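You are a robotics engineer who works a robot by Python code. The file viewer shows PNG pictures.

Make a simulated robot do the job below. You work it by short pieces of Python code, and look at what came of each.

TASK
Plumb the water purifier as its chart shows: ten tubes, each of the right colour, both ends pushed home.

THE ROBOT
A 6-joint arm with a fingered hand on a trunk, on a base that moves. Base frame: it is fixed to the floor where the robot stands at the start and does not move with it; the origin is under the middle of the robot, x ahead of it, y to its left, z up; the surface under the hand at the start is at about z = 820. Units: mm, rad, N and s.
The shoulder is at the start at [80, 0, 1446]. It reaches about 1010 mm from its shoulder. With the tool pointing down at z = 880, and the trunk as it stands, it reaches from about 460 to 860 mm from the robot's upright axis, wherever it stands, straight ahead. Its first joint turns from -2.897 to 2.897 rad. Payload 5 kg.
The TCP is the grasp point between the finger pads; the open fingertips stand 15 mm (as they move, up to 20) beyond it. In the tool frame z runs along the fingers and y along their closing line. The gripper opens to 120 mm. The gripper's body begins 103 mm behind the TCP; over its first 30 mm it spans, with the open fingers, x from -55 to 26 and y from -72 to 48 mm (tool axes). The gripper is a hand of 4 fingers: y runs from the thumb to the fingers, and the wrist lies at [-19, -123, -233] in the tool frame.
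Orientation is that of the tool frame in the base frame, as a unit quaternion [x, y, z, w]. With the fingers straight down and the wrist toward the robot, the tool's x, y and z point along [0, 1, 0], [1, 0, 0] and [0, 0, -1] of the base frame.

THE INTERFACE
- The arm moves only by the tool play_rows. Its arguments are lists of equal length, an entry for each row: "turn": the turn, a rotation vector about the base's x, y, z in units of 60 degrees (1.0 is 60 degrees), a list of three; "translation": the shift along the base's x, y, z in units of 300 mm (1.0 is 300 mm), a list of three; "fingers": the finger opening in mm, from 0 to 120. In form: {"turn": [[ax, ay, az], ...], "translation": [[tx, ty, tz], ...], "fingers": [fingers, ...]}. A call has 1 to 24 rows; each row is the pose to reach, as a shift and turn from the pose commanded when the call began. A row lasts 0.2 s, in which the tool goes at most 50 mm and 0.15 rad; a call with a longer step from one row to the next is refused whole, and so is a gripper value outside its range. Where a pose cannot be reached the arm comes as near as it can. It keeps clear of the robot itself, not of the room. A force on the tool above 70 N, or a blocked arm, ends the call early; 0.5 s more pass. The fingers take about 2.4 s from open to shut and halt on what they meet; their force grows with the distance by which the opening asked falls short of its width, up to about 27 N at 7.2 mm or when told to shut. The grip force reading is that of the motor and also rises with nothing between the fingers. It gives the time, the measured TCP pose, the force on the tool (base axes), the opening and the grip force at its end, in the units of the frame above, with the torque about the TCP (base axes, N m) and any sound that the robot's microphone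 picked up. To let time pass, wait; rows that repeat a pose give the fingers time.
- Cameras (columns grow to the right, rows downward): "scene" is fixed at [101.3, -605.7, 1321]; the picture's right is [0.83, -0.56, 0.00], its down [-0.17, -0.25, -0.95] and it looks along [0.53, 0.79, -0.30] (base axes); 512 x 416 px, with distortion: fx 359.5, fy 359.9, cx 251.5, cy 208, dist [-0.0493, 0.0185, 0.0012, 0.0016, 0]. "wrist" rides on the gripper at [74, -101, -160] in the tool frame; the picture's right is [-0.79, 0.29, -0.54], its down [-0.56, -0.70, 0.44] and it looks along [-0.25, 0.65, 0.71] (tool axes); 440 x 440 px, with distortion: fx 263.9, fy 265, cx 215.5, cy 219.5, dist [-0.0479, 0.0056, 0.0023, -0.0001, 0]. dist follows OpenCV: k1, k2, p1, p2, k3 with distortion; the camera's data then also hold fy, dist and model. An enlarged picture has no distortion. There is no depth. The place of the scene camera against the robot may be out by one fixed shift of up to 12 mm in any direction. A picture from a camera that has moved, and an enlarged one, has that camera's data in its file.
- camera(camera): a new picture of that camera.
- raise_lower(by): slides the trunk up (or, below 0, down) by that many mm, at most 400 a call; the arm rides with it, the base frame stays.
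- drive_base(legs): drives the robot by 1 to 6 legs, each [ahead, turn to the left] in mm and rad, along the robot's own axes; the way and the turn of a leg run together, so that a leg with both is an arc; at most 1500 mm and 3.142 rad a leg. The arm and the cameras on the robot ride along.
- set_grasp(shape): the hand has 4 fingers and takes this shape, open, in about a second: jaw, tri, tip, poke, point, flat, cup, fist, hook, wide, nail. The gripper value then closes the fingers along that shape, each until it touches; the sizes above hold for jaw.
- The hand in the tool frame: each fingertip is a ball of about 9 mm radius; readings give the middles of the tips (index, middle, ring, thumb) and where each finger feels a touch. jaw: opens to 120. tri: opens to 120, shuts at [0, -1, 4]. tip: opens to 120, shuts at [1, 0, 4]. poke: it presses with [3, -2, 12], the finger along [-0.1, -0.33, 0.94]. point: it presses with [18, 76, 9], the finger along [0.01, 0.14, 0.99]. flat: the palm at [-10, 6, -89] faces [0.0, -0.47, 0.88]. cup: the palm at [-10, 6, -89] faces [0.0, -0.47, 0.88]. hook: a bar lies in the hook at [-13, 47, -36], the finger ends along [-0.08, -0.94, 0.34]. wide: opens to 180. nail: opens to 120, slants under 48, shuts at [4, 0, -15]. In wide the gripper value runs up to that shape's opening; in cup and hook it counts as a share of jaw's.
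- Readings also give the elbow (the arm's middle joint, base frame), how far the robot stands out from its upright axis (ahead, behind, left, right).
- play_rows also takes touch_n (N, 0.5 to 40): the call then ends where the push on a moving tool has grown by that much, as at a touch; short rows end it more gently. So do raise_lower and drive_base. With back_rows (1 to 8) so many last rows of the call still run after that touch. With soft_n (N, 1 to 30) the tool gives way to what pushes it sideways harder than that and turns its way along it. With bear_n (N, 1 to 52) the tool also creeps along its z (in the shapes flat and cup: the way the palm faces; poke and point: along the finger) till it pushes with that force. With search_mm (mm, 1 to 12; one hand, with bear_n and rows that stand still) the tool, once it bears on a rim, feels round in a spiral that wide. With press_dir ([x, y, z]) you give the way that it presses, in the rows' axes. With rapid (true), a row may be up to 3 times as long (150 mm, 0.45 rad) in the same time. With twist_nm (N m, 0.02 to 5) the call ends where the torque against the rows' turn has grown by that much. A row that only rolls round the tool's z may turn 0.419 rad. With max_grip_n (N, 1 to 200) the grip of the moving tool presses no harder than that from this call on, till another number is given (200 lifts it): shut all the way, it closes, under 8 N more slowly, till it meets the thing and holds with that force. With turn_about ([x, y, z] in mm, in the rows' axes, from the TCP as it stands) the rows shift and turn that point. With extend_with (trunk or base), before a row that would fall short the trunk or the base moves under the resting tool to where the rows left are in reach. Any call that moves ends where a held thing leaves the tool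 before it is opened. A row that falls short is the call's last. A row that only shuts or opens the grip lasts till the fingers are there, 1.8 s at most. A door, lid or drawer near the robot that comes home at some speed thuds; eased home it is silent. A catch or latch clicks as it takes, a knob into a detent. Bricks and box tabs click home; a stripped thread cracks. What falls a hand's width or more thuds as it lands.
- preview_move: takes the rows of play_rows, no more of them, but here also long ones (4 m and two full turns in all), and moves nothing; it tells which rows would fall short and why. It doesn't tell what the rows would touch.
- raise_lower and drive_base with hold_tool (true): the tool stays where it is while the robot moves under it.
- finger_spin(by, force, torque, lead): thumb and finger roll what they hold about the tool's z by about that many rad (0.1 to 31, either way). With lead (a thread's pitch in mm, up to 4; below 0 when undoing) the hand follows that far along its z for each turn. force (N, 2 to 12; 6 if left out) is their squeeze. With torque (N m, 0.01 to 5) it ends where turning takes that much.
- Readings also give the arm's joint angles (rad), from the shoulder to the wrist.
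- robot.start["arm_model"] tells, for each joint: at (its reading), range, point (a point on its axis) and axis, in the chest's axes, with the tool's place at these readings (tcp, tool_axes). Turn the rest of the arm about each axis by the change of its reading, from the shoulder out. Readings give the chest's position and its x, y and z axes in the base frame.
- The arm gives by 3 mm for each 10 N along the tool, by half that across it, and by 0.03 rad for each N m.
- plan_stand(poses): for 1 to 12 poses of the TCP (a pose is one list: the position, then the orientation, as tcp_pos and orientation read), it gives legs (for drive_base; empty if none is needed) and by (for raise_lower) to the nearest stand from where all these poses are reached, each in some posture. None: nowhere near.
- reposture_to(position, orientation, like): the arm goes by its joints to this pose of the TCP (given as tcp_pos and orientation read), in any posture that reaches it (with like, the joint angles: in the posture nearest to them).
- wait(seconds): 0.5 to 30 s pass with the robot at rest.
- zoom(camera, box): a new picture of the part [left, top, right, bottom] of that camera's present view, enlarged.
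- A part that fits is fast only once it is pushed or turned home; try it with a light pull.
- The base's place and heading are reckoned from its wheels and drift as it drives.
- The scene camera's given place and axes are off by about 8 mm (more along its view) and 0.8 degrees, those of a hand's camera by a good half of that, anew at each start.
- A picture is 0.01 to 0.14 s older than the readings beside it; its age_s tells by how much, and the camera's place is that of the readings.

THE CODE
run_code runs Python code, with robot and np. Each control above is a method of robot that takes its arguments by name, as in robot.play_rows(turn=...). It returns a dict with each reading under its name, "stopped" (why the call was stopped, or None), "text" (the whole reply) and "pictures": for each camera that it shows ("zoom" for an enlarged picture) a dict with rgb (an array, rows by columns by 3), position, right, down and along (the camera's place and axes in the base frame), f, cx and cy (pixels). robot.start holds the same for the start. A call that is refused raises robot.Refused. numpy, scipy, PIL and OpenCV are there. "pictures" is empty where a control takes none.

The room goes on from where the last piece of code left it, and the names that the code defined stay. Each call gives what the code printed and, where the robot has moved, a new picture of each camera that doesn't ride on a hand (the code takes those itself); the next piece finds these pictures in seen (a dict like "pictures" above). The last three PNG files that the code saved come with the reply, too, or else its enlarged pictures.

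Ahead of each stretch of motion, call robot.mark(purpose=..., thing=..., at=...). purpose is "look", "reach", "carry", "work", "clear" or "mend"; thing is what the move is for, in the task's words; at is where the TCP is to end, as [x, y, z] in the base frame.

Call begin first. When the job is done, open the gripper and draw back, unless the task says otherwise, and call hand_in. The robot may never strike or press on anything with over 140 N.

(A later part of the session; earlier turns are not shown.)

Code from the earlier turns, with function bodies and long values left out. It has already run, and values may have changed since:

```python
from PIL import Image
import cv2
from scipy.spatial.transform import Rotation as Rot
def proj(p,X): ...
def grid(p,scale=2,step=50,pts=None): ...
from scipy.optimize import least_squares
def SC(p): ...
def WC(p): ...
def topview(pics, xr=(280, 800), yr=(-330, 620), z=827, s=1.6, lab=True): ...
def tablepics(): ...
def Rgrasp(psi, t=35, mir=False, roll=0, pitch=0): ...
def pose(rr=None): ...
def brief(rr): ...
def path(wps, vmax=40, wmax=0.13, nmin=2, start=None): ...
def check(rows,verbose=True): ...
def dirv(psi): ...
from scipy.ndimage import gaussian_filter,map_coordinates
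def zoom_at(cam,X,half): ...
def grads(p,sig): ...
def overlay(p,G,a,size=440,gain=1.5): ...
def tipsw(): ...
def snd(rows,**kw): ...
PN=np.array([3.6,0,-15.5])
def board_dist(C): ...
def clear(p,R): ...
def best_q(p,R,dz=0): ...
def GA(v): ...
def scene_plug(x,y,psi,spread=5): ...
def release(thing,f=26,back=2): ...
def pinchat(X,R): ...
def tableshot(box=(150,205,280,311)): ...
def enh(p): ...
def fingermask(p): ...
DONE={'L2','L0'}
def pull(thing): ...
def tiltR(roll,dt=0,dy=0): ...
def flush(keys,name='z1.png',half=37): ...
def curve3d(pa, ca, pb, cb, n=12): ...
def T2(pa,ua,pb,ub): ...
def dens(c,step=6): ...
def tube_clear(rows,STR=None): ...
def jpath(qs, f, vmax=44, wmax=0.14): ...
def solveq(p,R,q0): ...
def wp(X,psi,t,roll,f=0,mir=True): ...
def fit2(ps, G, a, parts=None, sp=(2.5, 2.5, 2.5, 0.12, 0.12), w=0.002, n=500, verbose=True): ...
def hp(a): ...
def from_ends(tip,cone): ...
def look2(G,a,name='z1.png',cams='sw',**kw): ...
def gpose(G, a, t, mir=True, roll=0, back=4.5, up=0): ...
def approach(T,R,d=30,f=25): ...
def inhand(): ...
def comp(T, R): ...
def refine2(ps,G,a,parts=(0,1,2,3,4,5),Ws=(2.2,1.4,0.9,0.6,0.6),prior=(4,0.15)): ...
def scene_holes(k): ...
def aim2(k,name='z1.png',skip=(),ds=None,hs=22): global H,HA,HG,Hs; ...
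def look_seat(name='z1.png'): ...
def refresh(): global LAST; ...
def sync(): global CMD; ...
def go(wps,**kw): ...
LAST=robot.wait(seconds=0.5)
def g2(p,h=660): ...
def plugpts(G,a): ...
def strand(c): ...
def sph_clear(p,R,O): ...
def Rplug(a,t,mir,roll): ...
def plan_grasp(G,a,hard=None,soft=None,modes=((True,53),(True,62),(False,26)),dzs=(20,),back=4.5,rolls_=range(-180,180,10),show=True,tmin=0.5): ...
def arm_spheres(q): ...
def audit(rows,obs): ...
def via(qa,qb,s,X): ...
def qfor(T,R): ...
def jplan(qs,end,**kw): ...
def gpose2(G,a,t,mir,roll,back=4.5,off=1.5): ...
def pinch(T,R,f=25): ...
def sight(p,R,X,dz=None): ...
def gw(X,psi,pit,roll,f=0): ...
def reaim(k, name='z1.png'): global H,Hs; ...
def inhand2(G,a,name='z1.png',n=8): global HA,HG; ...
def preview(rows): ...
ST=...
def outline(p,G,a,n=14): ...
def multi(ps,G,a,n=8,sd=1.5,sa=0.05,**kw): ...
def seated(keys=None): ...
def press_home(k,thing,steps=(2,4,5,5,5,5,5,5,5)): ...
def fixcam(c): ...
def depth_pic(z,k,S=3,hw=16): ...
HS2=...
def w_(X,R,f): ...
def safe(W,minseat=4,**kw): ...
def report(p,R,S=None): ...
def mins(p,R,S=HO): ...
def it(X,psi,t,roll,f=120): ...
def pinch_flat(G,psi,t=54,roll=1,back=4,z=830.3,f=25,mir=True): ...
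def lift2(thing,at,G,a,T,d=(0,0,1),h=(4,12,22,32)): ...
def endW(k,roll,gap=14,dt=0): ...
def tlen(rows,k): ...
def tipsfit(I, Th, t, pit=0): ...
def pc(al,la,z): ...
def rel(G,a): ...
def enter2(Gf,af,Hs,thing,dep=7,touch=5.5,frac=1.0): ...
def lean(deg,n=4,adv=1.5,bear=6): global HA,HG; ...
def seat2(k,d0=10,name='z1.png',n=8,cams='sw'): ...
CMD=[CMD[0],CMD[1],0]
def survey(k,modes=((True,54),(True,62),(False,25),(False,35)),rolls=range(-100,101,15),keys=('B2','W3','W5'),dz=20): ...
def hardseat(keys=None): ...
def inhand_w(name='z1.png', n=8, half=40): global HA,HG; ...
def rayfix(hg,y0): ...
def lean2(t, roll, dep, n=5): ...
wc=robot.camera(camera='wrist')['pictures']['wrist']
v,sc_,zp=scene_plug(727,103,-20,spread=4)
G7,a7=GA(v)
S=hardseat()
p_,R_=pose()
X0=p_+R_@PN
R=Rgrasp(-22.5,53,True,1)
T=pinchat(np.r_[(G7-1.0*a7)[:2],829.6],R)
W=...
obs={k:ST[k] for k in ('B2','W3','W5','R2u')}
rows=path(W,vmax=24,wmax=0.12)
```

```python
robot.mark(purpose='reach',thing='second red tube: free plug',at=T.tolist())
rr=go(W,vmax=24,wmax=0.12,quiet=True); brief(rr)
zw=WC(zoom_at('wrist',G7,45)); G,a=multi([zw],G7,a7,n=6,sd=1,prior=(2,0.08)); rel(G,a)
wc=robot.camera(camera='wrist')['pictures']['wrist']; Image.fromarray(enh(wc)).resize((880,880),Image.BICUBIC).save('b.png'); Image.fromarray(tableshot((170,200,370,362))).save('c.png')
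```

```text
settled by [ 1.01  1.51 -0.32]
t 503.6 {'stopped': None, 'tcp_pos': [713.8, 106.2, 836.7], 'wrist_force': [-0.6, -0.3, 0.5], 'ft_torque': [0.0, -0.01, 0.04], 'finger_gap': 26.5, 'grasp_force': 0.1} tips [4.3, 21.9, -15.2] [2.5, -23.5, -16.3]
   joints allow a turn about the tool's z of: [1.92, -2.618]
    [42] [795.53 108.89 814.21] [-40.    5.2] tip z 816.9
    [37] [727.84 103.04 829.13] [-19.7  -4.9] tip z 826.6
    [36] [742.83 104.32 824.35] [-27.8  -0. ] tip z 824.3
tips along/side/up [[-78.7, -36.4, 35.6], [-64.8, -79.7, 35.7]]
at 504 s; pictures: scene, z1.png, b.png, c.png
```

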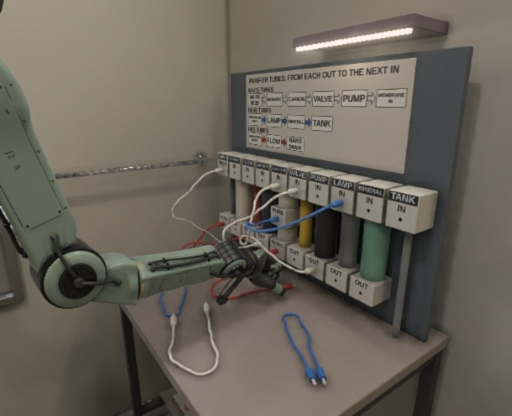

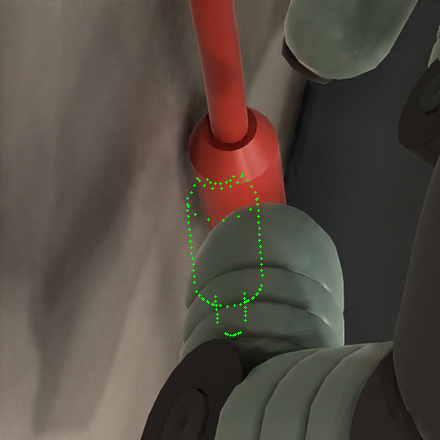

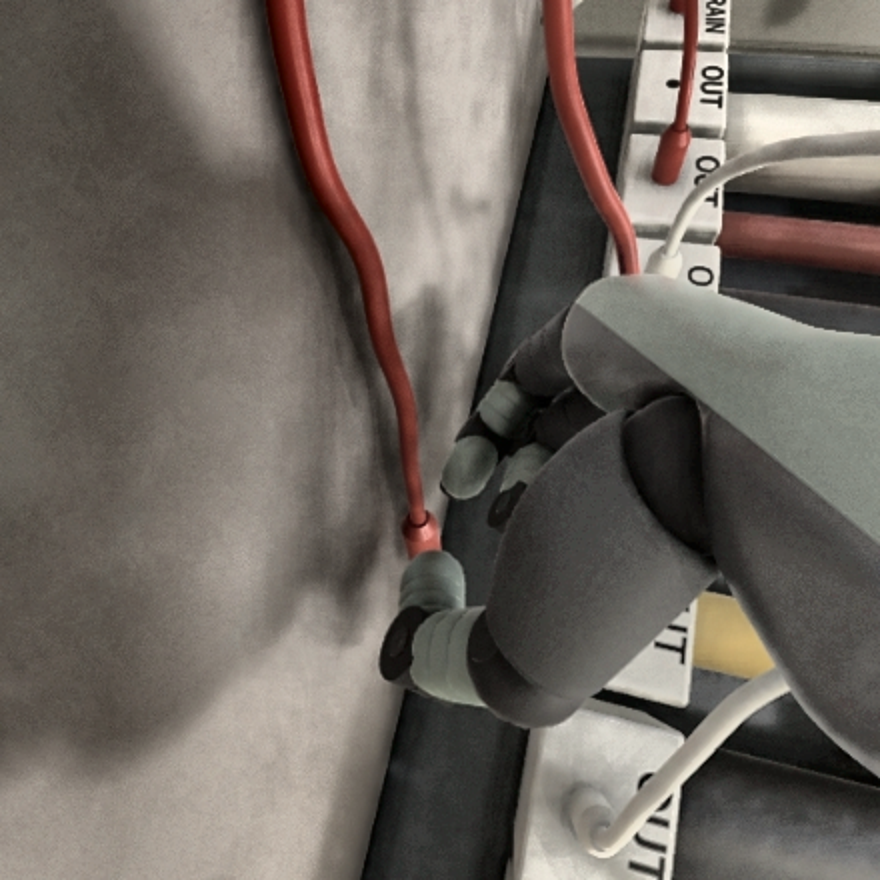

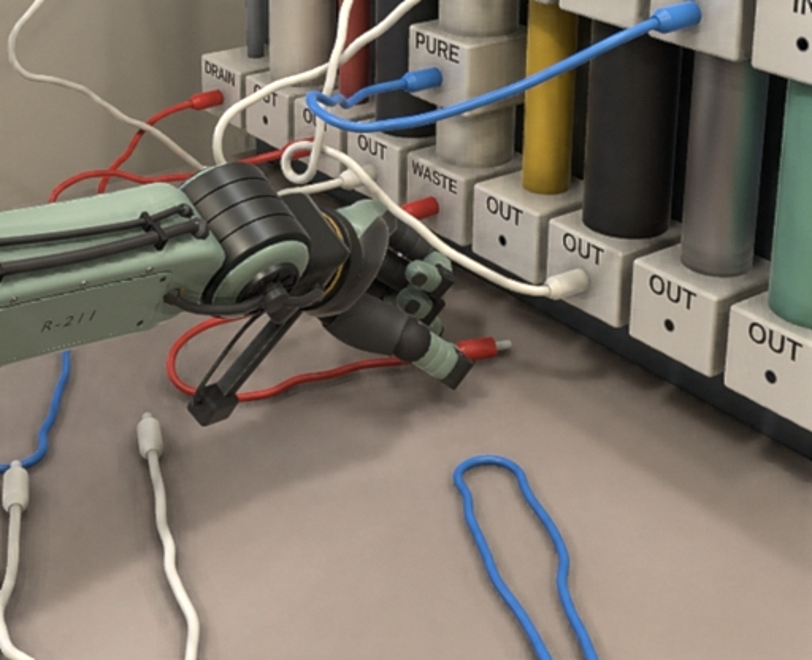

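```python
v,sc_,zs=scene_plug(729,110,-22,spread=4); G7,a7=GA(v); zw=WC(zoom_at('wrist',G7,45)); G,a=multi([zs,zw],G7,a7,n=6,sd=1); rel(G,a)
S=hardseat()
for t in (53,56,58):
  for dpsi in (0,8):
    for roll in (0,-4):
        R=Rgrasp(hp(a)[0]+dpsi,t,True,roll); T=pinchat(np.r_[(G-1.5*a)[:2],829.9],R); C=T+HS2[:,:3]@R.T; b=board_dist(C)-HS2[:,3]
        print(t,dpsi,roll,np.round(clear(T,R),1),[(int(i),round(float(b[i]),1)) for i in np.argsort(b)[:3]],'seat %.0f(%d)'%sph_clear(T,R,S),best_q(T,R,20))
```

```text
scene plug [731.87 109.6  -14.56  -0.99] score 0.86
    [114, 28] [731.71 110.11 827.51] [-18.4   0.9] tip z 828.0
    [113, 29] [731.71 110.11 827.51] [-18.3   0.9] tip z 828.0
    [112, 28] [731.71 110.12 827.51] [-18.4   0.9] tip z 828.0
tips along/side/up [[-28.1, 15.2, 15.5], [-31.2, -30.1, 16.9]]
53 0 0 [  1.1  -0.6 500.7] [(11, -0.6), (23, 2.5), (21, 6.7)] seat 9(12) ([-0.1, 0.24, 1.15, 0.73, -0.45, -1.99], 1.01)
53 0 -4 [  1.4   1.  497.9] [(11, 1.0), (23, 3.0), (21, 5.4)] seat 3(12) ([-0.12, 0.25, 1.17, 0.56, -0.47, -1.87], 1.13)
53 8 0 [  1.1   1.8 505. ] [(11, 1.8), (23, 4.1), (10, 10.5)] seat 15(12) ([-0.04, 0.27, 1.11, 0.94, -0.59, -2.27], 0.73)
53 8 -4 [  1.4   3.2 503.9] [(11, 3.2), (23, 4.6), (10, 10.0)] seat 10(12) ([-0.06, 0.27, 1.14, 0.8, -0.59, -2.18], 0.82)
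56 0 0 [  0.9   0.4 500. ] [(11, 0.4), (23, 3.9), (21, 9.6)] seat 10(12) ([-0.1, 0.23, 1.14, 0.8, -0.39, -2.09], 0.91)
56 0 -4 [  0.9   1.6 497.4] [(11, 1.6), (23, 4.1), (21, 8.3)] seat 5(12) ([-0.12, 0.23, 1.16, 0.61, -0.41, -1.94], 1.06)
56 8 0 [  0.9   3.3 504.9] [(11, 3.3), (23, 5.6), (10, 12.7)] seat 17(12) ([-0.04, 0.25, 1.1, 1.02, -0.54, -2.38], 0.62)
56 8 -4 [  0.9   4.5 503.9] [(11, 4.5), (23, 6.1), (10, 12.2)] seat 13(12) ([-0.07, 0.25, 1.13, 0.87, -0.54, -2.27], 0.73)
58 0 0 [  0.8   1.1 499.6] [(11, 1.1), (23, 4.9), (21, 11.5)] seat 11(12) ([-0.11, 0.22, 1.13, 0.87, -0.35, -2.18], 0.83)
58 0 -4 [  0.6   2.3 497.1] [(11, 2.3), (23, 5.1), (21, 10.2)] seat 6(12) ([-0.13, 0.22, 1.15, 0.65, -0.37, -2.01], 1.0)
58 8 0 [  0.8   4.5 504.8] [(11, 4.5), (23, 6.8), (10, 14.2)] seat 19(12) ([-0.05, 0.25, 1.1, 1.08, -0.51, -2.46], 0.54)
58 8 -4 [  0.6   5.6 503.8] [(11, 5.6), (23, 7.1), (10, 13.7)] seat 15(12) ([-0.07, 0.24, 1.12, 0.92, -0.51, -2.35], 0.65)
at 504 s; pictures: z1.png
```

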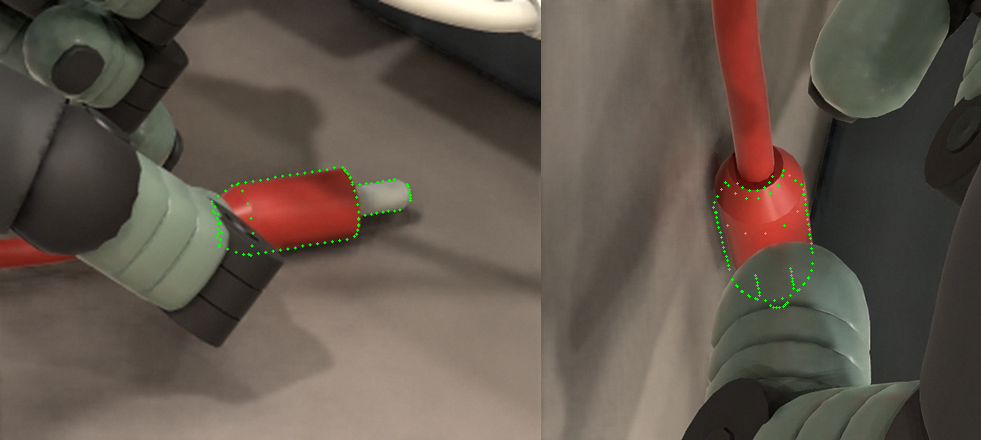

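```python
G7=np.array([731.8,109.9,827.5]); a7=dirv(-14.5); R=Rgrasp(-10.5,54,True,0); T=pinchat(np.r_[(G7-1.5*a7)[:2],830.6],R); Tc,Rc=comp(T,R)
W=[(Tc-14*a7+[0,0,2.5],Rc,26),(Tc,Rc,26)]; rows=safe(W,vmax=10,wmax=0.08); rr=snd(rows,touch_n=7); refresh(); print(tipsw())
zs=SC(zoom_at('scene',G7,22)); zw=WC(zoom_at('wrist',G7,45)); G,a=fit2([zs,zw],G7,a7,sp=(2.5,2.5,0.5,0.08,0.03)); rel(G,a); G,a=multi([zs,zw],G,a,n=4,sd=1); rel(G,a)
```

```text
rows 7 ik True joint margin 0.67 max dq 0.17 q [-0.04  0.26  1.1   0.99 -0.56 -2.33] clear table/board/wall [  0.   3. 496.]
seated plugs 11.5 board 3.1
t 505.6 {'stopped': None, 'tcp_pos': [744.6, 106.8, 825.6], 'wrist_force': [-0.3, 0.4, -0.4], 'ft_torque': [-0.02, 0.01, 0.02], 'finger_gap': 26.5, 'grasp_force': 0.0} tips [4.3, 21.9, -15.2] [2.5, -23.5, -16.3]
   joints allow a turn about the tool's z of: [0.349, -2.618]
[[733.75 131.1  829.03]
 [725.63  86.43 831.15]]
plug G [733.72 112.3  825.73] heading -17.9 pitch 0.3 scores [0.46, 0.67]
tips along/side/up [[-5.7, 17.9, 3.3], [0.3, -27.1, 5.4]]
    [58, 50] [734.03 112.67 825.48] [-16.5   0.4] tip z 825.7
    [58, 50] [734.03 112.67 825.48] [-16.5   0.4] tip z 825.7
    [58, 49] [734.06 112.69 825.46] [-16.4   0.3] tip z 825.6
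tips along/side/up [[-5.5, 17.6, 3.6], [-0.6, -27.5, 5.7]]
at 506 s; pictures: scene, z1.png
```

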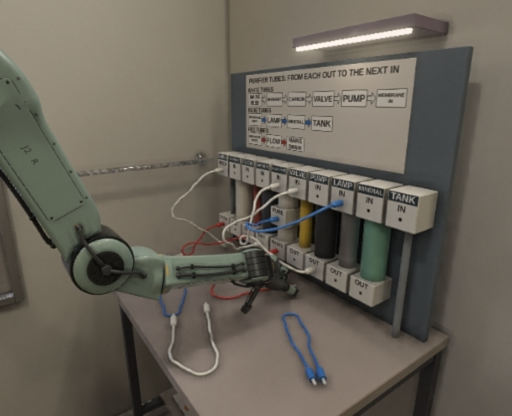

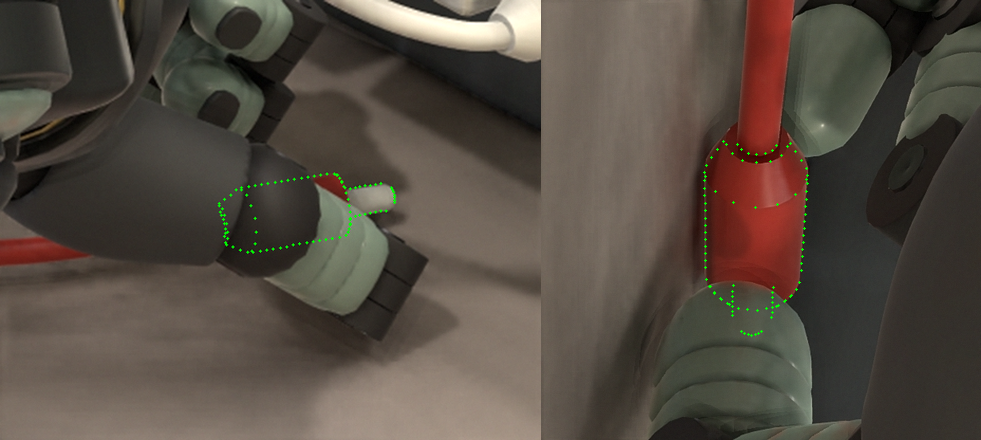

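```python
G7,a7=G.copy(),dirv(-15); e2=np.cross([0,0,1],a7); Xp=CMD[0]+CMD[1]@PN; R1=Rot.from_rotvec(np.radians(1.0)*a7).as_matrix()@CMD[1]; T1=pinchat(Xp+1.8*a7+3.8*e2+[0,0,-3.2],R1); print(clear(T1+[0,0,2],R1),sph_clear(T1+[0,0,2],R1,hardseat()))
rr=snd([(T1+[0,0,1.8],R1,26),(T1,R1,26),(T1,R1,0),(T1,R1,0)],max_grip_n=5); refresh(); print(tipsw())
assert rr['finger_gap']>6.5
rr=snd([(T1,R1,0)]*2,max_grip_n=200); refresh()
p_,R_=pose(); HG=np.array([4.5,-1.5,-11.5]); HA=np.array([-np.cos(np.radians(51)),0,np.sin(np.radians(51))]); G,a=inhand_w()
```

```text
(np.float64(-1.493430385325155), np.float64(1.6010035701744005), np.float64(503.1065530953913)) (np.float64(14.065240412950658), 12)
t 507.2 {'stopped': None, 'tcp_pos': [746.1, 111.0, 824.1], 'wrist_force': [-0.3, 2.8, 6.5], 'ft_torque': [0.1, 0.05, 0.01], 'finger_gap': 14.2, 'grasp_force': 0.1} tips [4.2, 16.1, -12.9] [2.7, -16.8, -15.6]
   mean force: [0.4, 0.9, 5.19] | touch: [[8.7, 10.4, -4.7], -, -, -] | joints allow a turn about the tool's z of: [0.349, -2.618]
[[737.69 128.54 829.31]
 [730.41  96.37 831.35]]
t 508.2 {'stopped': None, 'tcp_pos': [746.1, 110.6, 824.3], 'wrist_force': [0.2, 1.9, 4.5], 'ft_torque': [0.03, 0.02, -0.04], 'finger_gap': 7.8, 'grasp_force': 26.3} tips [5.0, 13.3, -12.9] [2.7, -16.6, -15.9]
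   mean force: [0.6, 1.77, 5.6] | touch: [[1.9, 5.8, -9.2], -, -, [0.8, -9.2, -9.3]] | joints allow a turn about the tool's z of: [0.349, -2.618]
    36 [  9.4  -6.1 -21.4] [56.4 -1.4]
    31 [  5.2  -1.9 -10.9] [57.1  5.5]
    29 [ 12.1 -10.  -27.3] [53.4  3. ]
    29 [  6.3  -1.7 -12.9] [63.  -2.9]
at 508 s; pictures: scene, z1.png
```

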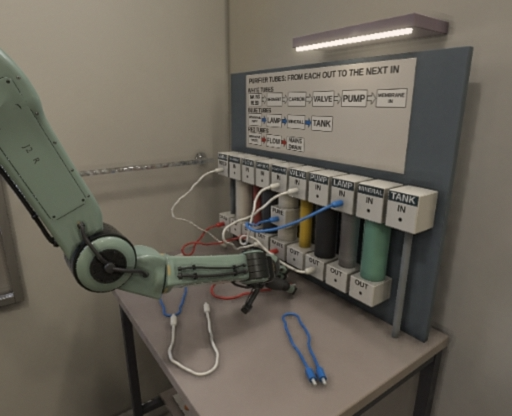

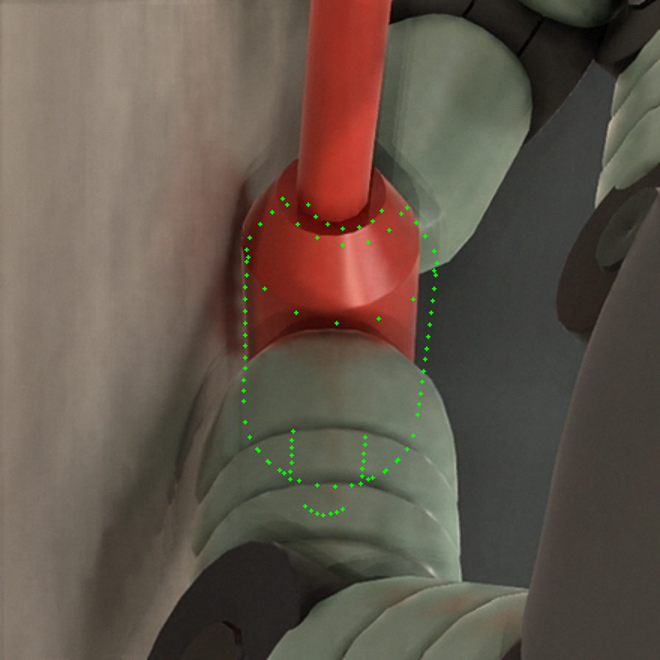

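```python
def inhand_w(name='z1.png',n=10,half=37,yaw0=None):
    global HG,HA
    refresh(); p_,R_=pose(); zw=WC(zoom_at('wrist',p_+R_@np.array([4,-1.5,-12]),half)); rng=np.random.default_rng(1); out=[]
    tc=[t for t in LAST.get('touch',[]) if t is not None]; y0=np.mean([tc[0][1],tc[-1][1]])+0.2 if len(tc)>1 else HG[1]
    gr=grads(zw,1.2); fm=fingermask(zw); s_=zw['f']/np.linalg.norm(np.array(zw['position'])-p_-R_@HG); sg=np.sign(HA[0]); t0=np.arctan2(HA[2],abs(HA[0])); yw=0 if yaw0 is None else yaw0
    def un(v): b=yw+0.09*np.tanh(v[3]); return p_+R_@np.array([v[0],y0,v[1]]),R_@np.array([sg*np.cos(v[2])*np.cos(b),np.sin(b),np.sin(v[2])*np.cos(b)])
    for i in range(n):
        v=np.r_[HG[0],HG[2],t0,0]+(i>0)*rng.normal(size=4)*[1.5,1.5,0.08,0.3]
        for Wd in (2.0,1.4,0.9,0.6,0.6):
            U,N,I,_=outline(zw,*un(v),n=30); Wp=max(Wd*s_,2.0); ss=np.arange(-Wp,Wp+.01,0.25); P=U[:,None,:]+ss[None,:,None]*N[:,None,:]
            g=np.linalg.norm([map_coordinates(gr[0][...,c],[P[...,1],P[...,0]],order=1)*N[:,:1]+map_coordinates(gr[1][...,c],[P[...,1],P[...,0]],order=1)*N[:,1:] for c in range(3)],axis=0)
            pk=np.zeros_like(g,bool); pk[:,1:-1]=(g[:,1:-1]>=g[:,:-2])&(g[:,1:-1]>g[:,2:]); j=np.argmax(g*pk*np.exp(-0.5*(ss/(0.8*Wp))**2),1); k=np.arange(len(U)); Q=P[k,j]; w=np.tanh(g[k,j]*pk[k,j]/0.05)
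            ui=np.clip(U.round().astype(int),0,439); w=w*~fm[ui[:,1],ui[:,0]]*np.isin(I,(1,3,5))
            s=least_squares(lambda x:np.r_[w*np.einsum('ij,ij->i',outline(zw,*un(x),n=30)[0]-Q,N),x[3]*1.5],v,loss='cauchy',f_scale=1.0,x_scale=[1,1,.03,.3]); v=s.x
        out.append((int(((w>0.5)&(np.abs(s.fun[:len(w)])<1.5*w)).sum()),v))
    out.sort(key=lambda o:-o[0])
    for ng,v in out[:4]: print('   ',ng,v[:2].round(1),'t %.1f yaw %.1f'%(np.degrees(v[2]),np.degrees(yw+0.09*np.tanh(v[3]))))
    G,a=un(out[0][1]); HG=R_.T@(G-p_); HA=R_.T@a; overlay(zw,G,a,gain=1.8).resize((660,660),Image.BICUBIC).save(name); grip(); return G,a
def grip():
    h=HG-PN; n=np.array([HA[2],0,-HA[0]])*(-np.sign(HA[0])); n/=np.linalg.norm(n); print('in hand',HG.round(1),'t %.1f yaw %.1f back %.1f off %.1f'%(np.degrees(np.arctan2(HA[2],abs(HA[0]))),np.degrees(np.arcsin(HA[1])),h@HA,h@n))
HG=np.array([4.5,-1.5,-11.5]); HA=np.array([-np.cos(np.radians(54)),0,np.sin(np.radians(54))]); G,a=inhand_w()
```

```text
39 [  5.5 -11.6] t 64.5 yaw -1.0
    33 [  6.3 -13.8] t 50.3 yaw -1.6
    33 [  4.1 -10.9] t 57.7 yaw 5.1
    32 [  5.6 -13.1] t 55.6 yaw 0.0
in hand [  5.5  -1.5 -11.6] t 64.5 yaw -1.0 back 2.8 off 3.4
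at 508 s; pictures: z1.png
```

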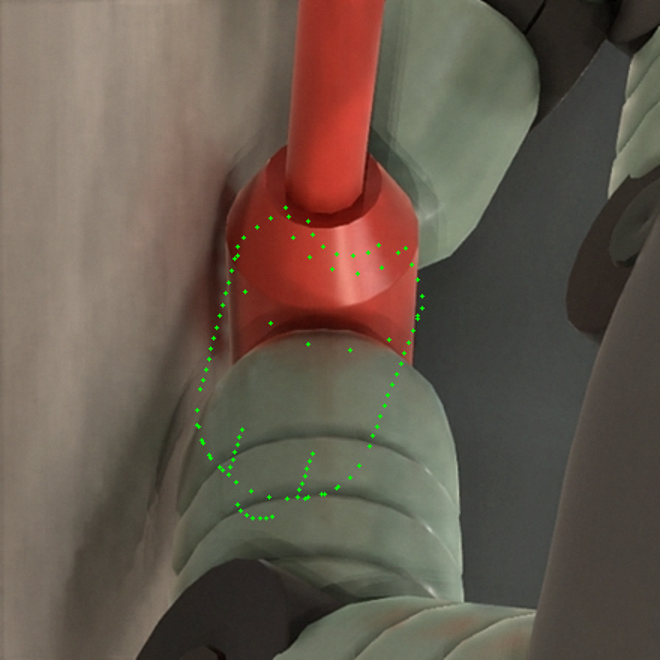

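```python
_fm0=fingermask
def fingermask(p):
    m=_fm0(p).copy(); p_,R_=pose()
    if np.linalg.norm(np.array(p['position'])-p_)<260 and LAST.get('shape')=='nail':
        th=np.array(LAST['fingertips'][3]); M=np.zeros(m.shape,'uint8'); c=np.array(p['position'])
        for u in np.linspace(0,1.6,9):
            X=p_+R_@(th+u*np.array([0,-21,-2.])); uv=proj(p,X); r=p['f']*10.2/np.linalg.norm(X-c); cv2.circle(M,(int(uv[0]),int(uv[1])),int(r),1,-1)
        m|=M>0
    return m
HG=np.array([5.5,-1.5,-13]); HA=np.array([-np.cos(np.radians(53)),0,np.sin(np.radians(53))]); G,a=inhand_w()
p_,R_=pose(); zw=WC(zoom_at('wrist',p_+R_@np.array([4,-1.5,-12]),37)); im=zw['rgb'].copy(); im[fingermask(zw)]//=2; Image.fromarray(np.clip(im*1.8,0,255).astype('uint8')).save('a.png')
```

```text
27 [  5.7 -13.1] t 53.0 yaw -3.3
    24 [  5.7 -13.1] t 52.9 yaw -3.4
    23 [  5.8 -13.3] t 53.1 yaw -2.9
    22 [  6.9 -14.1] t 59.1 yaw -3.8
in hand [  5.7  -1.5 -13.1] t 53.0 yaw -3.3 back 0.7 off 3.1
at 508 s; pictures: z1.png, a.png
```

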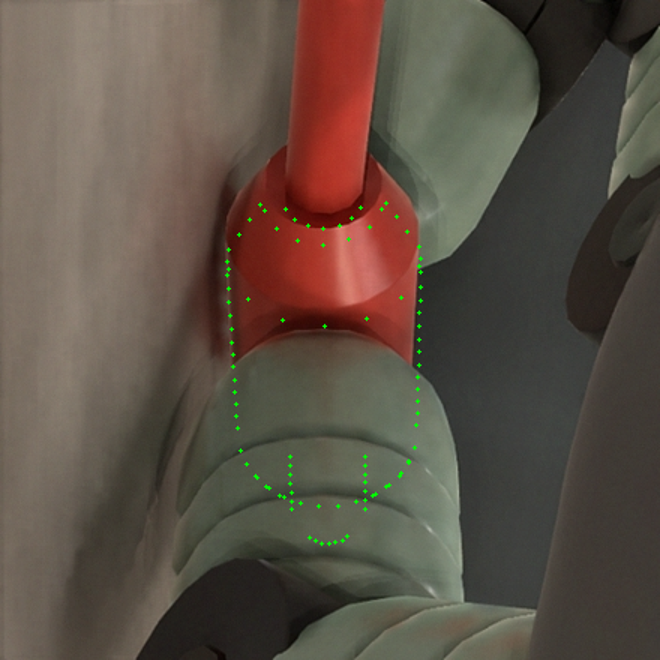

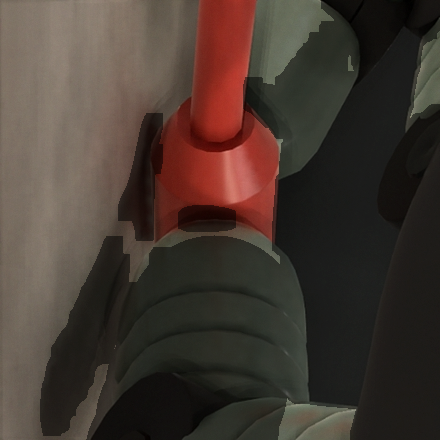

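```python
HG=np.array([6.5,-1.5,-14.2]); HA=np.array([-np.cos(np.radians(53)),0,np.sin(np.radians(53))]); p0,R0_=CMD[0].copy(),CMD[1].copy()
obs={k:ST[k] for k in ('B2','W3','W5')}; obs['seat']=hardseat(); obs['W4']=plugpts(np.array([492,142,827.5]),dirv(65))
W1=[(p0+[-5,0,6],R0_,0),(p0+[-30,0,12],R0_,0),gw((630,112,848),-12,0,-3),gw((560,125,868),-10,0,-12)]
W2=[gw((525,175,930),-6,0,-25),gw((530,260,1020),-2,0,-38),gw((590,322,1090),0,0,-45)]+endW('U2',-45)
rows=path(W1+W2,vmax=30,wmax=0.12); check(rows); audit(rows,obs); print(tlen(rows,'L4')); preview(rows)
for i,(p,R1,f) in enumerate(rows): print(i,(p+R1@PN).round(0),[(k,*np.round(sph_clear(p,R1,o)).astype(int).tolist()) for k,o in obs.items()])
```

```text
rows 23 ik True joint margin 0.39 max dq 0.15 q [-0.65  0.64  1.46 -0.33 -1.47 -1.63] clear table/board/wall [  4.   6. 190.]
audit (mm,row,part) {'B2': (-2, 0, 17), 'W3': (26, 4, 12), 'W5': (-1, 0, 13), 'seat': (19, 0, 22), 'W4': (50, 6, 3)} forearm low 936
270.80152638449243
preview: every row is in reach
fingertips at the last pose, as now bent (base frame): [[707.0, 347.0, 1102.0], [676.0, 365.0, 1144.0], [683.0, 378.0, 1163.0], [706.0, 328.0, 1124.0]]
0 [725. 113. 834.] [('B2', -2, 17), ('W3', 62, 27), ('W5', -1, 13), ('seat', 19, 22), ('W4', 99, 18)]
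1 [701. 113. 839.] [('B2', 10, 16), ('W3', 50, 27), ('W5', 6, 13), ('seat', 28, 21), ('W4', 94, 18)]
2 [672. 113. 844.] [('B2', 18, 16), ('W3', 39, 27), ('W5', 13, 28), ('seat', 40, 11), ('W4', 94, 18)]
3 [643. 113. 849.] [('B2', 29, 15), ('W3', 30, 12), ('W5', 12, 28), ('seat', 61, 11), ('W4', 77, 30)]
4 [614. 114. 855.] [('B2', 44, 15), ('W3', 26, 12), ('W5', 20, 12), ('seat', 85, 11), ('W4', 64, 30)]
5 [583. 120. 862.] [('B2', 66, 15), ('W3', 28, 12), ('W5', 42, 12), ('seat', 113, 11), ('W4', 54, 4)]
6 [560. 127. 871.] [('B2', 85, 13), ('W3', 39, 12), ('W5', 54, 23), ('seat', 134, 11), ('W4', 50, 3)]
7 [544. 140. 888.] [('B2', 97, 10), ('W3', 44, 21), ('W5', 56, 23), ('seat', 151, 11), ('W4', 51, 2)]
8 [531. 159. 911.] [('B2', 96, 5), ('W3', 37, 23), ('W5', 63, 23), ('seat', 169, 23), ('W4', 67, 0)]
9 [526. 179. 934.] [('B2', 90, 5), ('W3', 38, 10), ('W5', 73, 10), ('seat', 178, 23), ('W4', 90, 0)]
10 [526. 199. 955.] [('B2', 92, 5), ('W3', 43, 10), ('W5', 75, 1), ('seat', 179, 23), ('W4', 115, 0)]
11 [527. 220. 977.] [('B2', 103, 5), ('W3', 41, 5), ('W5', 81, 5), ('seat', 185, 23), ('W4', 141, 0)]
12 [529. 241. 998.] [('B2', 117, 5), ('W3', 42, 5), ('W5', 96, 5), ('seat', 185, 5), ('W4', 169, 0)]
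13 [ 530.  260. 1018.] [('B2', 133, 5), ('W3', 57, 5), ('W5', 114, 5), ('seat', 189, 5), ('W4', 195, 0)]
14 [ 537.  279. 1039.] [('B2', 148, 5), ('W3', 75, 5), ('W5', 133, 5), ('seat', 189, 5), ('W4', 223, 0)]
15 [ 551.  299. 1061.] [('B2', 161, 5), ('W3', 97, 5), ('W5', 138, 5), ('seat', 180, 5), ('W4', 253, 0)]
16 [ 571.  315. 1079.] [('B2', 172, 5), ('W3', 117, 5), ('W5', 139, 5), ('seat', 171, 5), ('W4', 280, 0)]
17 [ 592.  326. 1092.] [('B2', 176, 5), ('W3', 131, 5), ('W5', 137, 5), ('seat', 148, 11), ('W4', 300, 2)]
18 [ 616.  331. 1100.] [('B2', 176, 5), ('W3', 140, 5), ('W5', 131, 5), ('seat', 126, 11), ('W4', 316, 2)]
19 [ 646.  336. 1106.] [('B2', 175, 5), ('W3', 150, 5), ('W5', 126, 5), ('seat', 103, 11), ('W4', 334, 2)]
20 [ 677.  339. 1110.] [('B2', 174, 5), ('W3', 160, 5), ('W5', 123, 5), ('seat', 85, 21), ('W4', 351, 2)]
21 [ 697.  339. 1111.] [('B2', 172, 5), ('W3', 165, 5), ('W5', 121, 5), ('seat', 75, 12), ('W4', 360, 3)]
22 [ 707.  339. 1111.] [('B2', 171, 5), ('W3', 168, 5), ('W5', 121, 5), ('seat', 69, 12), ('W4', 365, 3)]
at 508 s; pictures: scene
```

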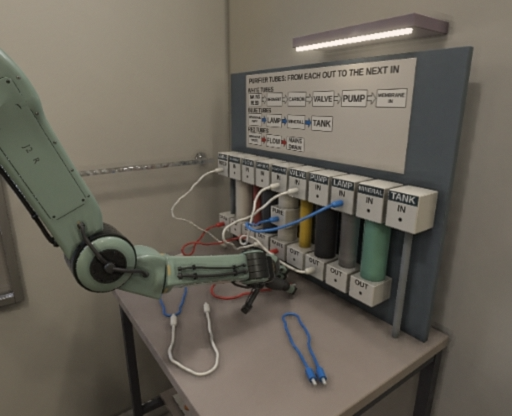

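```python
W1=[(p0+[-5,0,6],R0_,0),(p0+[-30,0,12],R0_,0),gw((635,112,848),-12,-6,-3),gw((565,122,872),-10,-10,-12)]
W2=[gw((528,175,935),-6,-6,-25),gw((530,260,1020),-2,0,-38),gw((590,322,1090),0,0,-45)]+endW('U2',-45)
robot.mark(purpose='carry',thing='second red tube: plug to FLOW IN',at=W2[-1][0].tolist())
safe(W1,vmax=30,wmax=0.12); rr=go(W1,vmax=30,wmax=0.12,quiet=True); brief(rr)
if rr['grasp_force']>22 and rr['finger_gap']>3.5:
    ROLL=-45; safe(W2,vmax=32,wmax=0.12); rr=go(W2,vmax=32,wmax=0.12,quiet=True); brief(rr); sync(); Gf,af=aim2('U2'); grip()
else: G,a=inhand_w()
Image.fromarray(tableshot((150,130,350,292))).save('b.png')
```

```text
rows 8 ik True joint margin 0.68 max dq 0.20 q [-0.17 -0.07  1.79  0.35 -0.99 -1.68] clear table/board/wall [  4.   5. 488.]
seated plugs 12.7 board 5.3
settled by [ 1.6   0.36 -0.08]
pose off by [-1.61  0.3   2.71] -> resync
t 510.3 {'stopped': None, 'tcp_pos': [576.1, 120.2, 868.6], 'wrist_force': [-0.2, -1.0, -0.2], 'ft_torque': [-0.04, 0.0, -0.04], 'finger_gap': 6.9, 'grasp_force': 12.3} tips [5.3, 11.8, -14.3] [2.7, -16.6, -15.9]
   touch: [[4.0, 6.5, -11.6], -, -, [1.8, -8.7, -10.6]] | joints allow a turn about the tool's z of: [0.698, -2.094]
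    22 [  6.4 -13.6] t 53.9 yaw 1.9
    20 [  5.8 -13.6] t 52.0 yaw 1.2
    18 [  6.1 -12.9] t 54.5 yaw 0.3
    18 [  4.2 -10.6] t 63.3 yaw -1.3
in hand [  6.4  -0.9 -13.6] t 53.9 yaw 1.9 back -0.1 off 3.4
at 513 s; pictures: scene, z1.png, b.png
```

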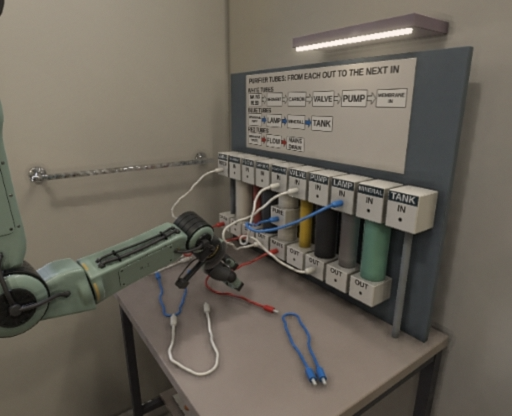

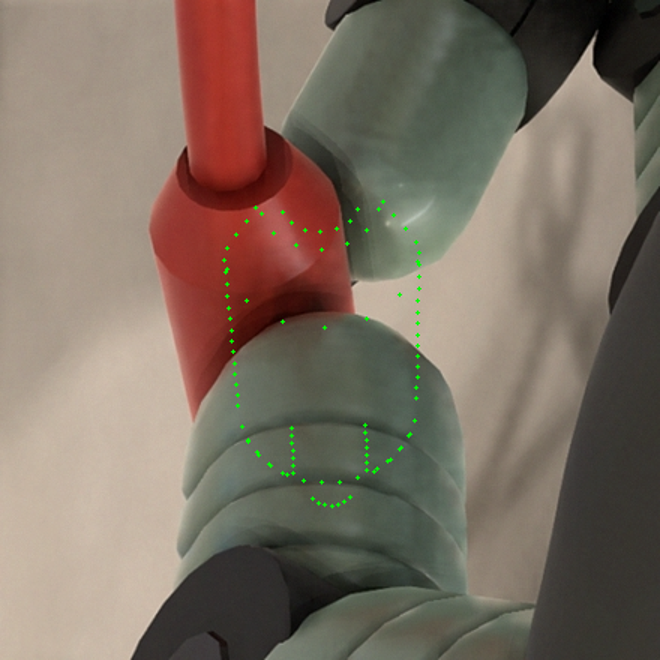

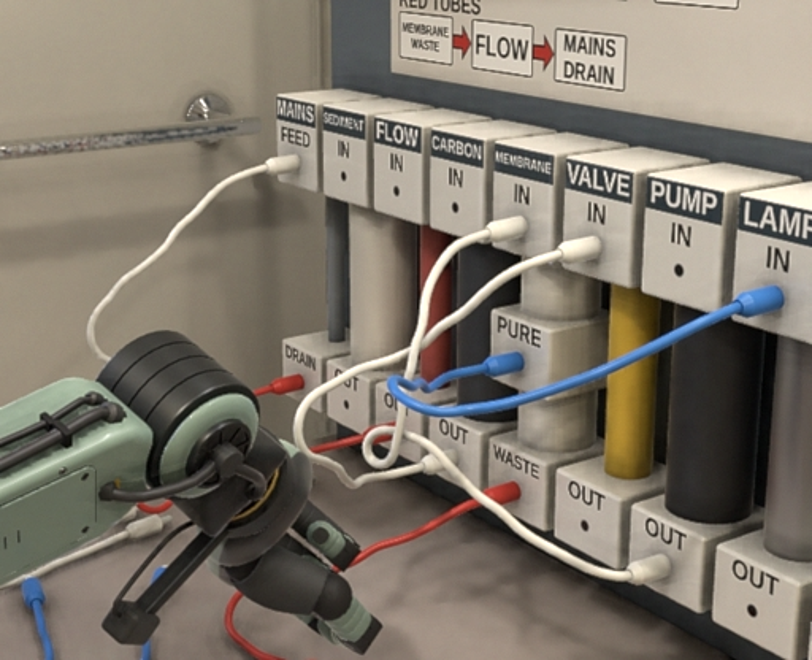

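```python
rr=robot.wait(seconds=0.5); LAST=rr; brief(rr); sync()
topview(tablepics(),xr=(420,780),yr=(-160,280),s=3).save('a.png')
wc=robot.camera(camera='wrist')['pictures']['wrist']; grid(wc,2).save('b.png')
```

```text
t 513.6 {'stopped': None, 'tcp_pos': [576.3, 120.2, 868.5], 'wrist_force': [-0.6, 0.1, 0.4], 'ft_torque': [0.0, -0.03, -0.01], 'finger_gap': 0.0, 'grasp_force': 26.6} tips [6.6, 4.7, -14.9] [2.6, -7.9, -17.2]
   mean force: [0.62, -0.08, 0.31]
at 514 s; pictures: scene, a.png, b.png
```

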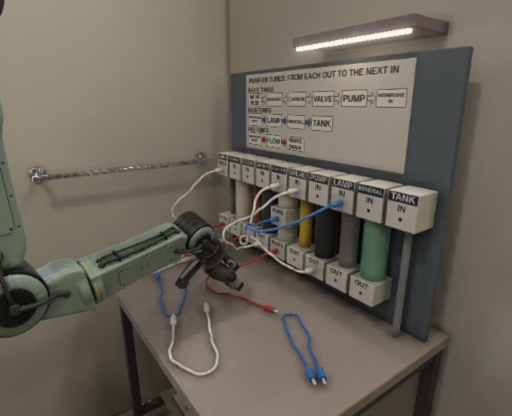

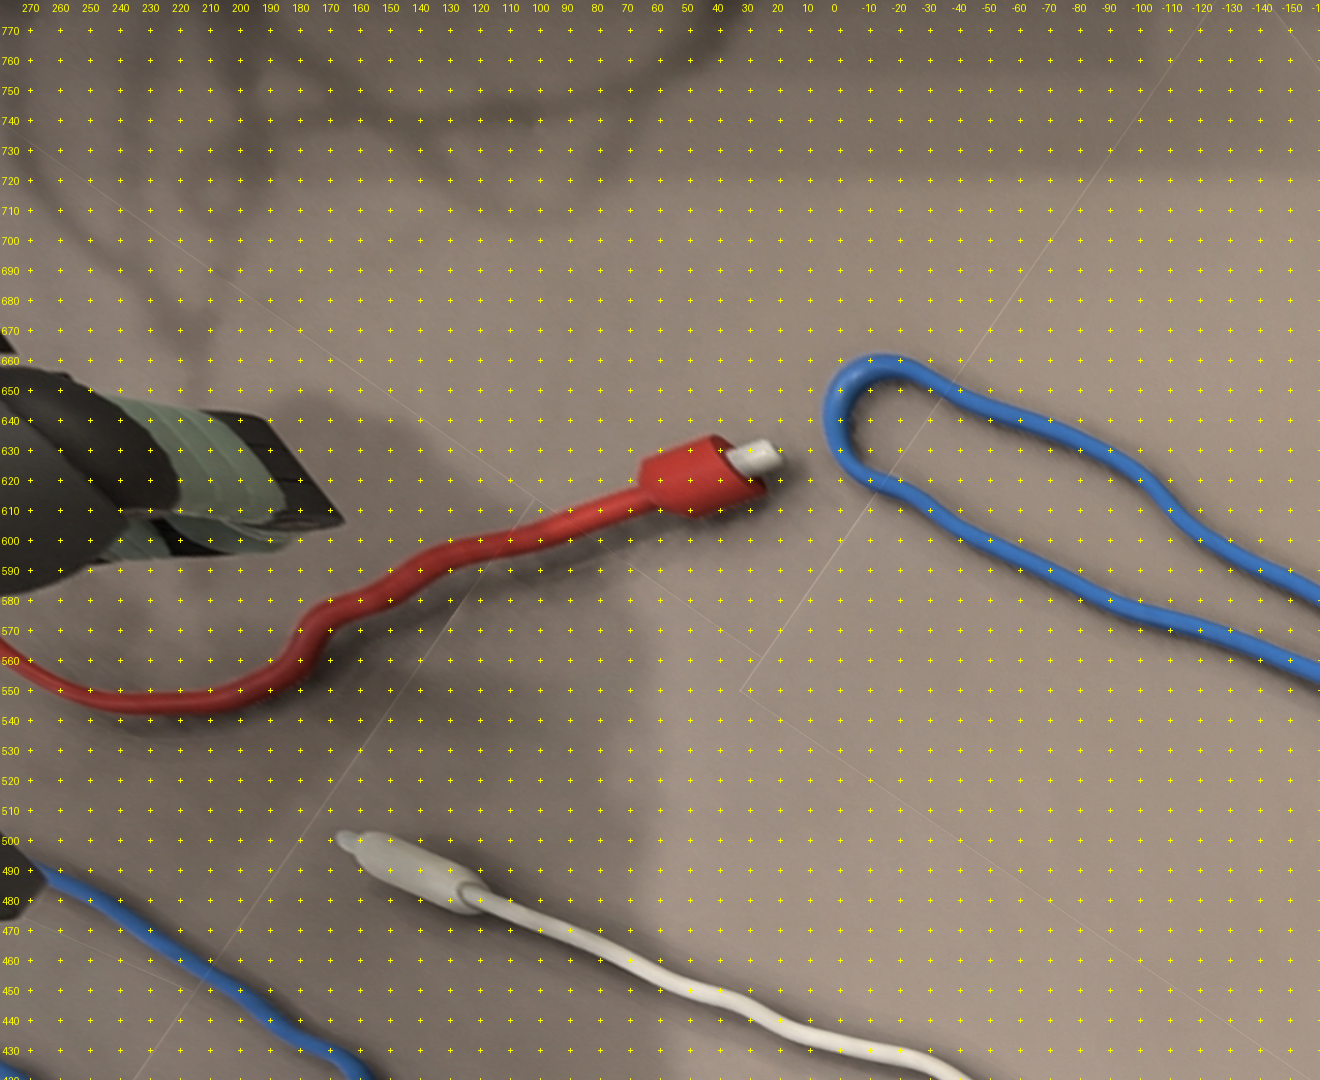

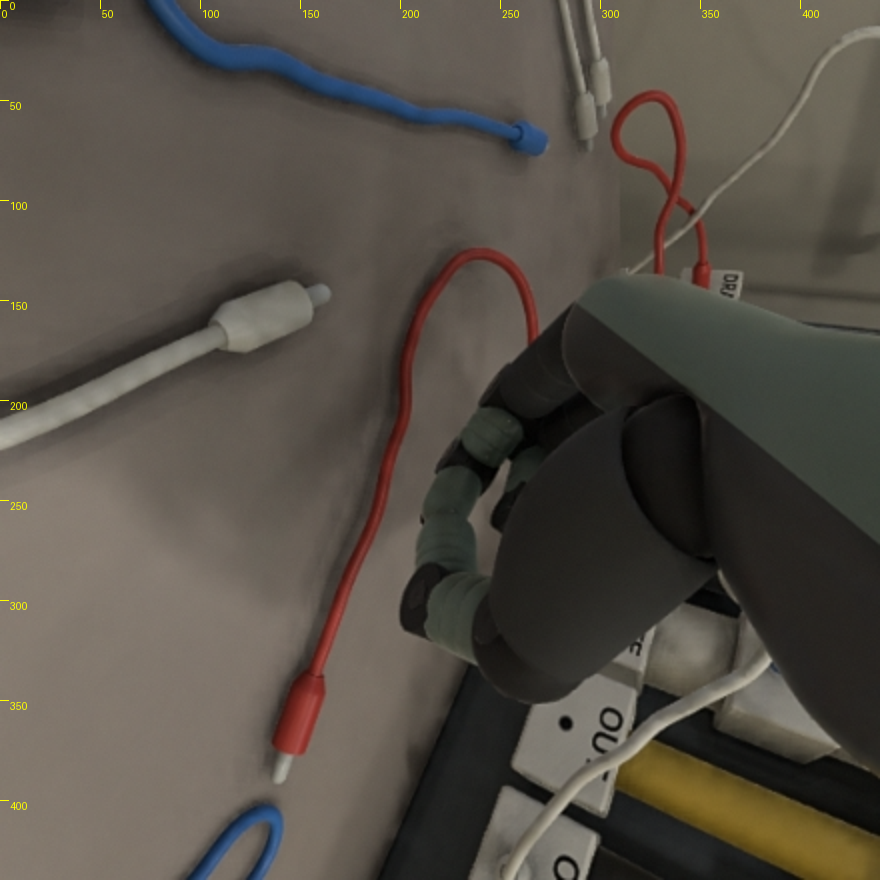

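```python
v,sc_,zs=scene_plug(620,49,-72,spread=3); G7,a7=GA(v)
R=Rgrasp(v[2],45,True,1.5); T=pinchat(np.r_[(G7-1.5*a7)[:2],830.3],R)
obs={k:ST[k] for k in ('B2','W3','W5')}; obs['seat']=hardseat(); obs['W4']=plugpts(np.array([492,142,827.5]),dirv(65))
W=[wp((585,85,862),-42,52,-4,20),(T-10*a7+[0,0,14],R,26),(T+[0,0,3],R,26)]
rows=safe(W,vmax=24,wmax=0.13); audit(rows,obs)
robot.mark(purpose='mend',thing='second red tube: pick up the plug that slipped',at=T.tolist())
rr=go(W,vmax=24,wmax=0.13,quiet=True); brief(rr)
zs=SC(zoom_at('scene',G7,22)); zw=WC(zoom_at('wrist',G7,45)); G,a=multi([zs,zw],G7,a7,n=6,sd=1); rel(G,a)
```

```text
scene plug [619.2   48.01 -69.78  -0.29] score 0.83
rows 12 ik True joint margin 0.76 max dq 0.26 q [-0.35  0.05  1.45 -0.84 -0.85  0.09] clear table/board/wall [  4.  81. 489.]
seated plugs 53.2 board 80.8
audit (mm,row,part) {'B2': (40, 8, 13), 'W3': (17, 0, 12), 'W5': (13, 9, 12), 'seat': (64, 11, 11), 'W4': (59, 11, 18)} forearm low 955
settled by [ 0.74  0.96 -1.39]
pose off by [ 0.58 -0.47 -3.38] -> resync
t 516.5 {'stopped': None, 'tcp_pos': [623.4, 35.4, 822.9], 'wrist_force': [-0.8, -0.7, 0.0], 'ft_torque': [-0.03, -0.04, 0.01], 'finger_gap': 24.7, 'grasp_force': 0.1} tips [3.7, 21.2, -13.9] [2.3, -23.3, -15.7]
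   joints allow a turn about the tool's z of: [1.396, -2.269]
    [93, 67] [620.03  50.49 825.39] [-65.8  -1.3] tip z 824.7
    [94, 54] [620.14  49.69 825.6 ] [-68.4   0.3] tip z 825.8
    [93, 53] [620.14  49.69 825.6 ] [-68.4   0.3] tip z 825.8
tips along/side/up [[3.5, 19.8, 4.0], [0.2, -24.7, 5.1]]
at 516 s; pictures: scene, z1.png
```

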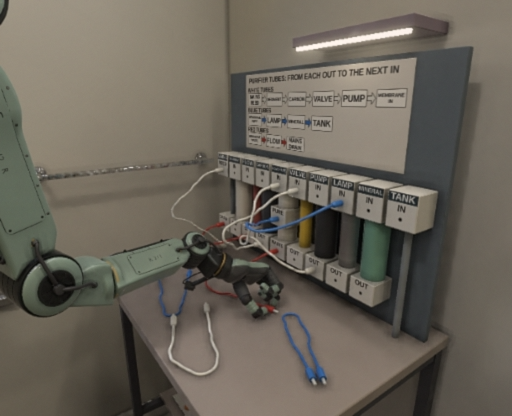

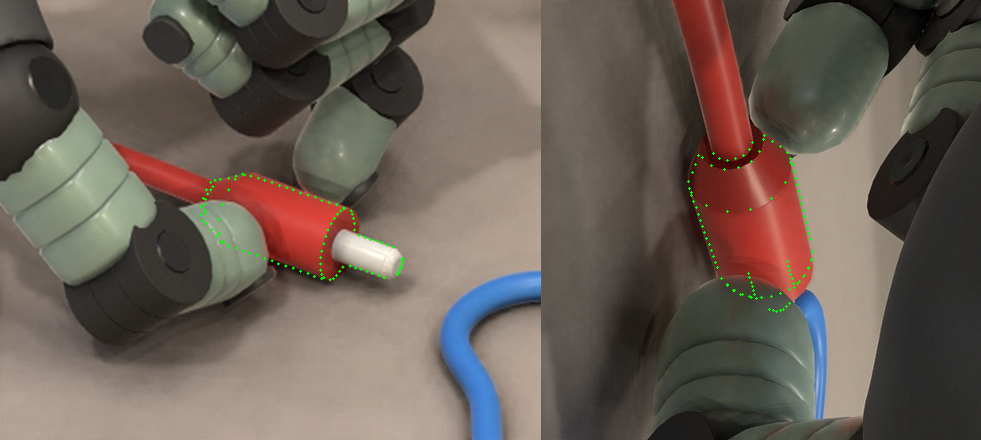

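```python
def close_flat(shift,bear=5):
    p0,R0_=CMD[0]+np.array(shift,float),CMD[1].copy()
    rr=snd([(p0,R0_,CMD[2])]*3,bear_n=bear,press_dir=[0,0,-1],quiet=True); print('on table',rr['wrist_force'],rr.get('touch'))
    rr=snd([(CMD[0],CMD[1],0)]*2,max_grip_n=5,bear_n=bear,press_dir=[0,0,-1])
    if rr['finger_gap']<6.5: raise RuntimeError('not on the sleeve')
    rr=snd([(CMD[0],CMD[1],0)]*2,max_grip_n=200); return rr
def lift_check(d=(0,0,1),h=(4,10,16,16,16)):
    p0,R0_=CMD[0].copy(),CMD[1].copy(); rr=snd([(p0+np.array(d)*s,R0_,0) for s in h]); sync(); return rr['grasp_force']>22 and rr['finger_gap']>3.5
e2=np.cross([0,0,1],a7); G7,a7=np.array([619.5,48.7,827.5]),dirv(-68)
rr=close_flat(-2*a7+2*e2+[0,0,-1.5])
ok=lift_check(); print(ok); p_,R_=pose()
HG=np.array([4.5,-1.5,-12.6]); HA=np.array([-np.cos(np.radians(42)),0,np.sin(np.radians(42))])
if ok: G,a=inhand2(p_+R_@HG,R_@HA); grip()
```

```text
on table [-1.0, -2.5, 5.6] [[8.2, 17.4, -4.7], None, None, [8.5, -16.4, -6.3]]
t 518.5 {'stopped': None, 'tcp_pos': [626.4, 39.6, 822.0], 'wrist_force': [2.1, 1.2, 5.5], 'ft_torque': [0.12, -0.03, -0.04], 'finger_gap': 14.2, 'grasp_force': 0.1} tips [4.8, 14.8, -13.9] [2.7, -17.2, -17.1]
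   mean force: [1.66, -0.08, 5.3] | touch: [[9.4, 8.9, -6.6], -, -, [3.9, -7.6, -14.7]] | joints allow a turn about the tool's z of: [1.396, -2.269]
t 519.4 {'stopped': None, 'tcp_pos': [625.8, 39.3, 822.5], 'wrist_force': [0.2, 0.9, 6.1], 'ft_torque': [0.05, -0.01, -0.01], 'finger_gap': 8.5, 'grasp_force': 26.8} tips [5.2, 12.5, -14.7] [2.1, -15.5, -17.1]
   mean force: [1.41, 0.37, 5.47] | touch: [[2.8, 7.3, -8.1], -, -, [-0.1, -7.1, -9.3]] | joints allow a turn about the tool's z of: [1.396, -2.269]
t 520.5 {'stopped': None, 'tcp_pos': [625.1, 38.9, 834.3], 'wrist_force': [0.0, -0.1, 0.3], 'ft_torque': [0.0, 0.01, 0.0], 'finger_gap': 7.0, 'grasp_force': 12.1} tips [4.4, 11.7, -14.3] [3.1, -16.3, -17.1]
   mean force: [-0.3, 0.25, -0.29] | touch: [[3.4, 5.8, -11.4], -, -, [2.5, -7.9, -10.8]] | joints allow a turn about the tool's z of: [1.396, -2.269]
False
at 521 s; pictures: scene
```

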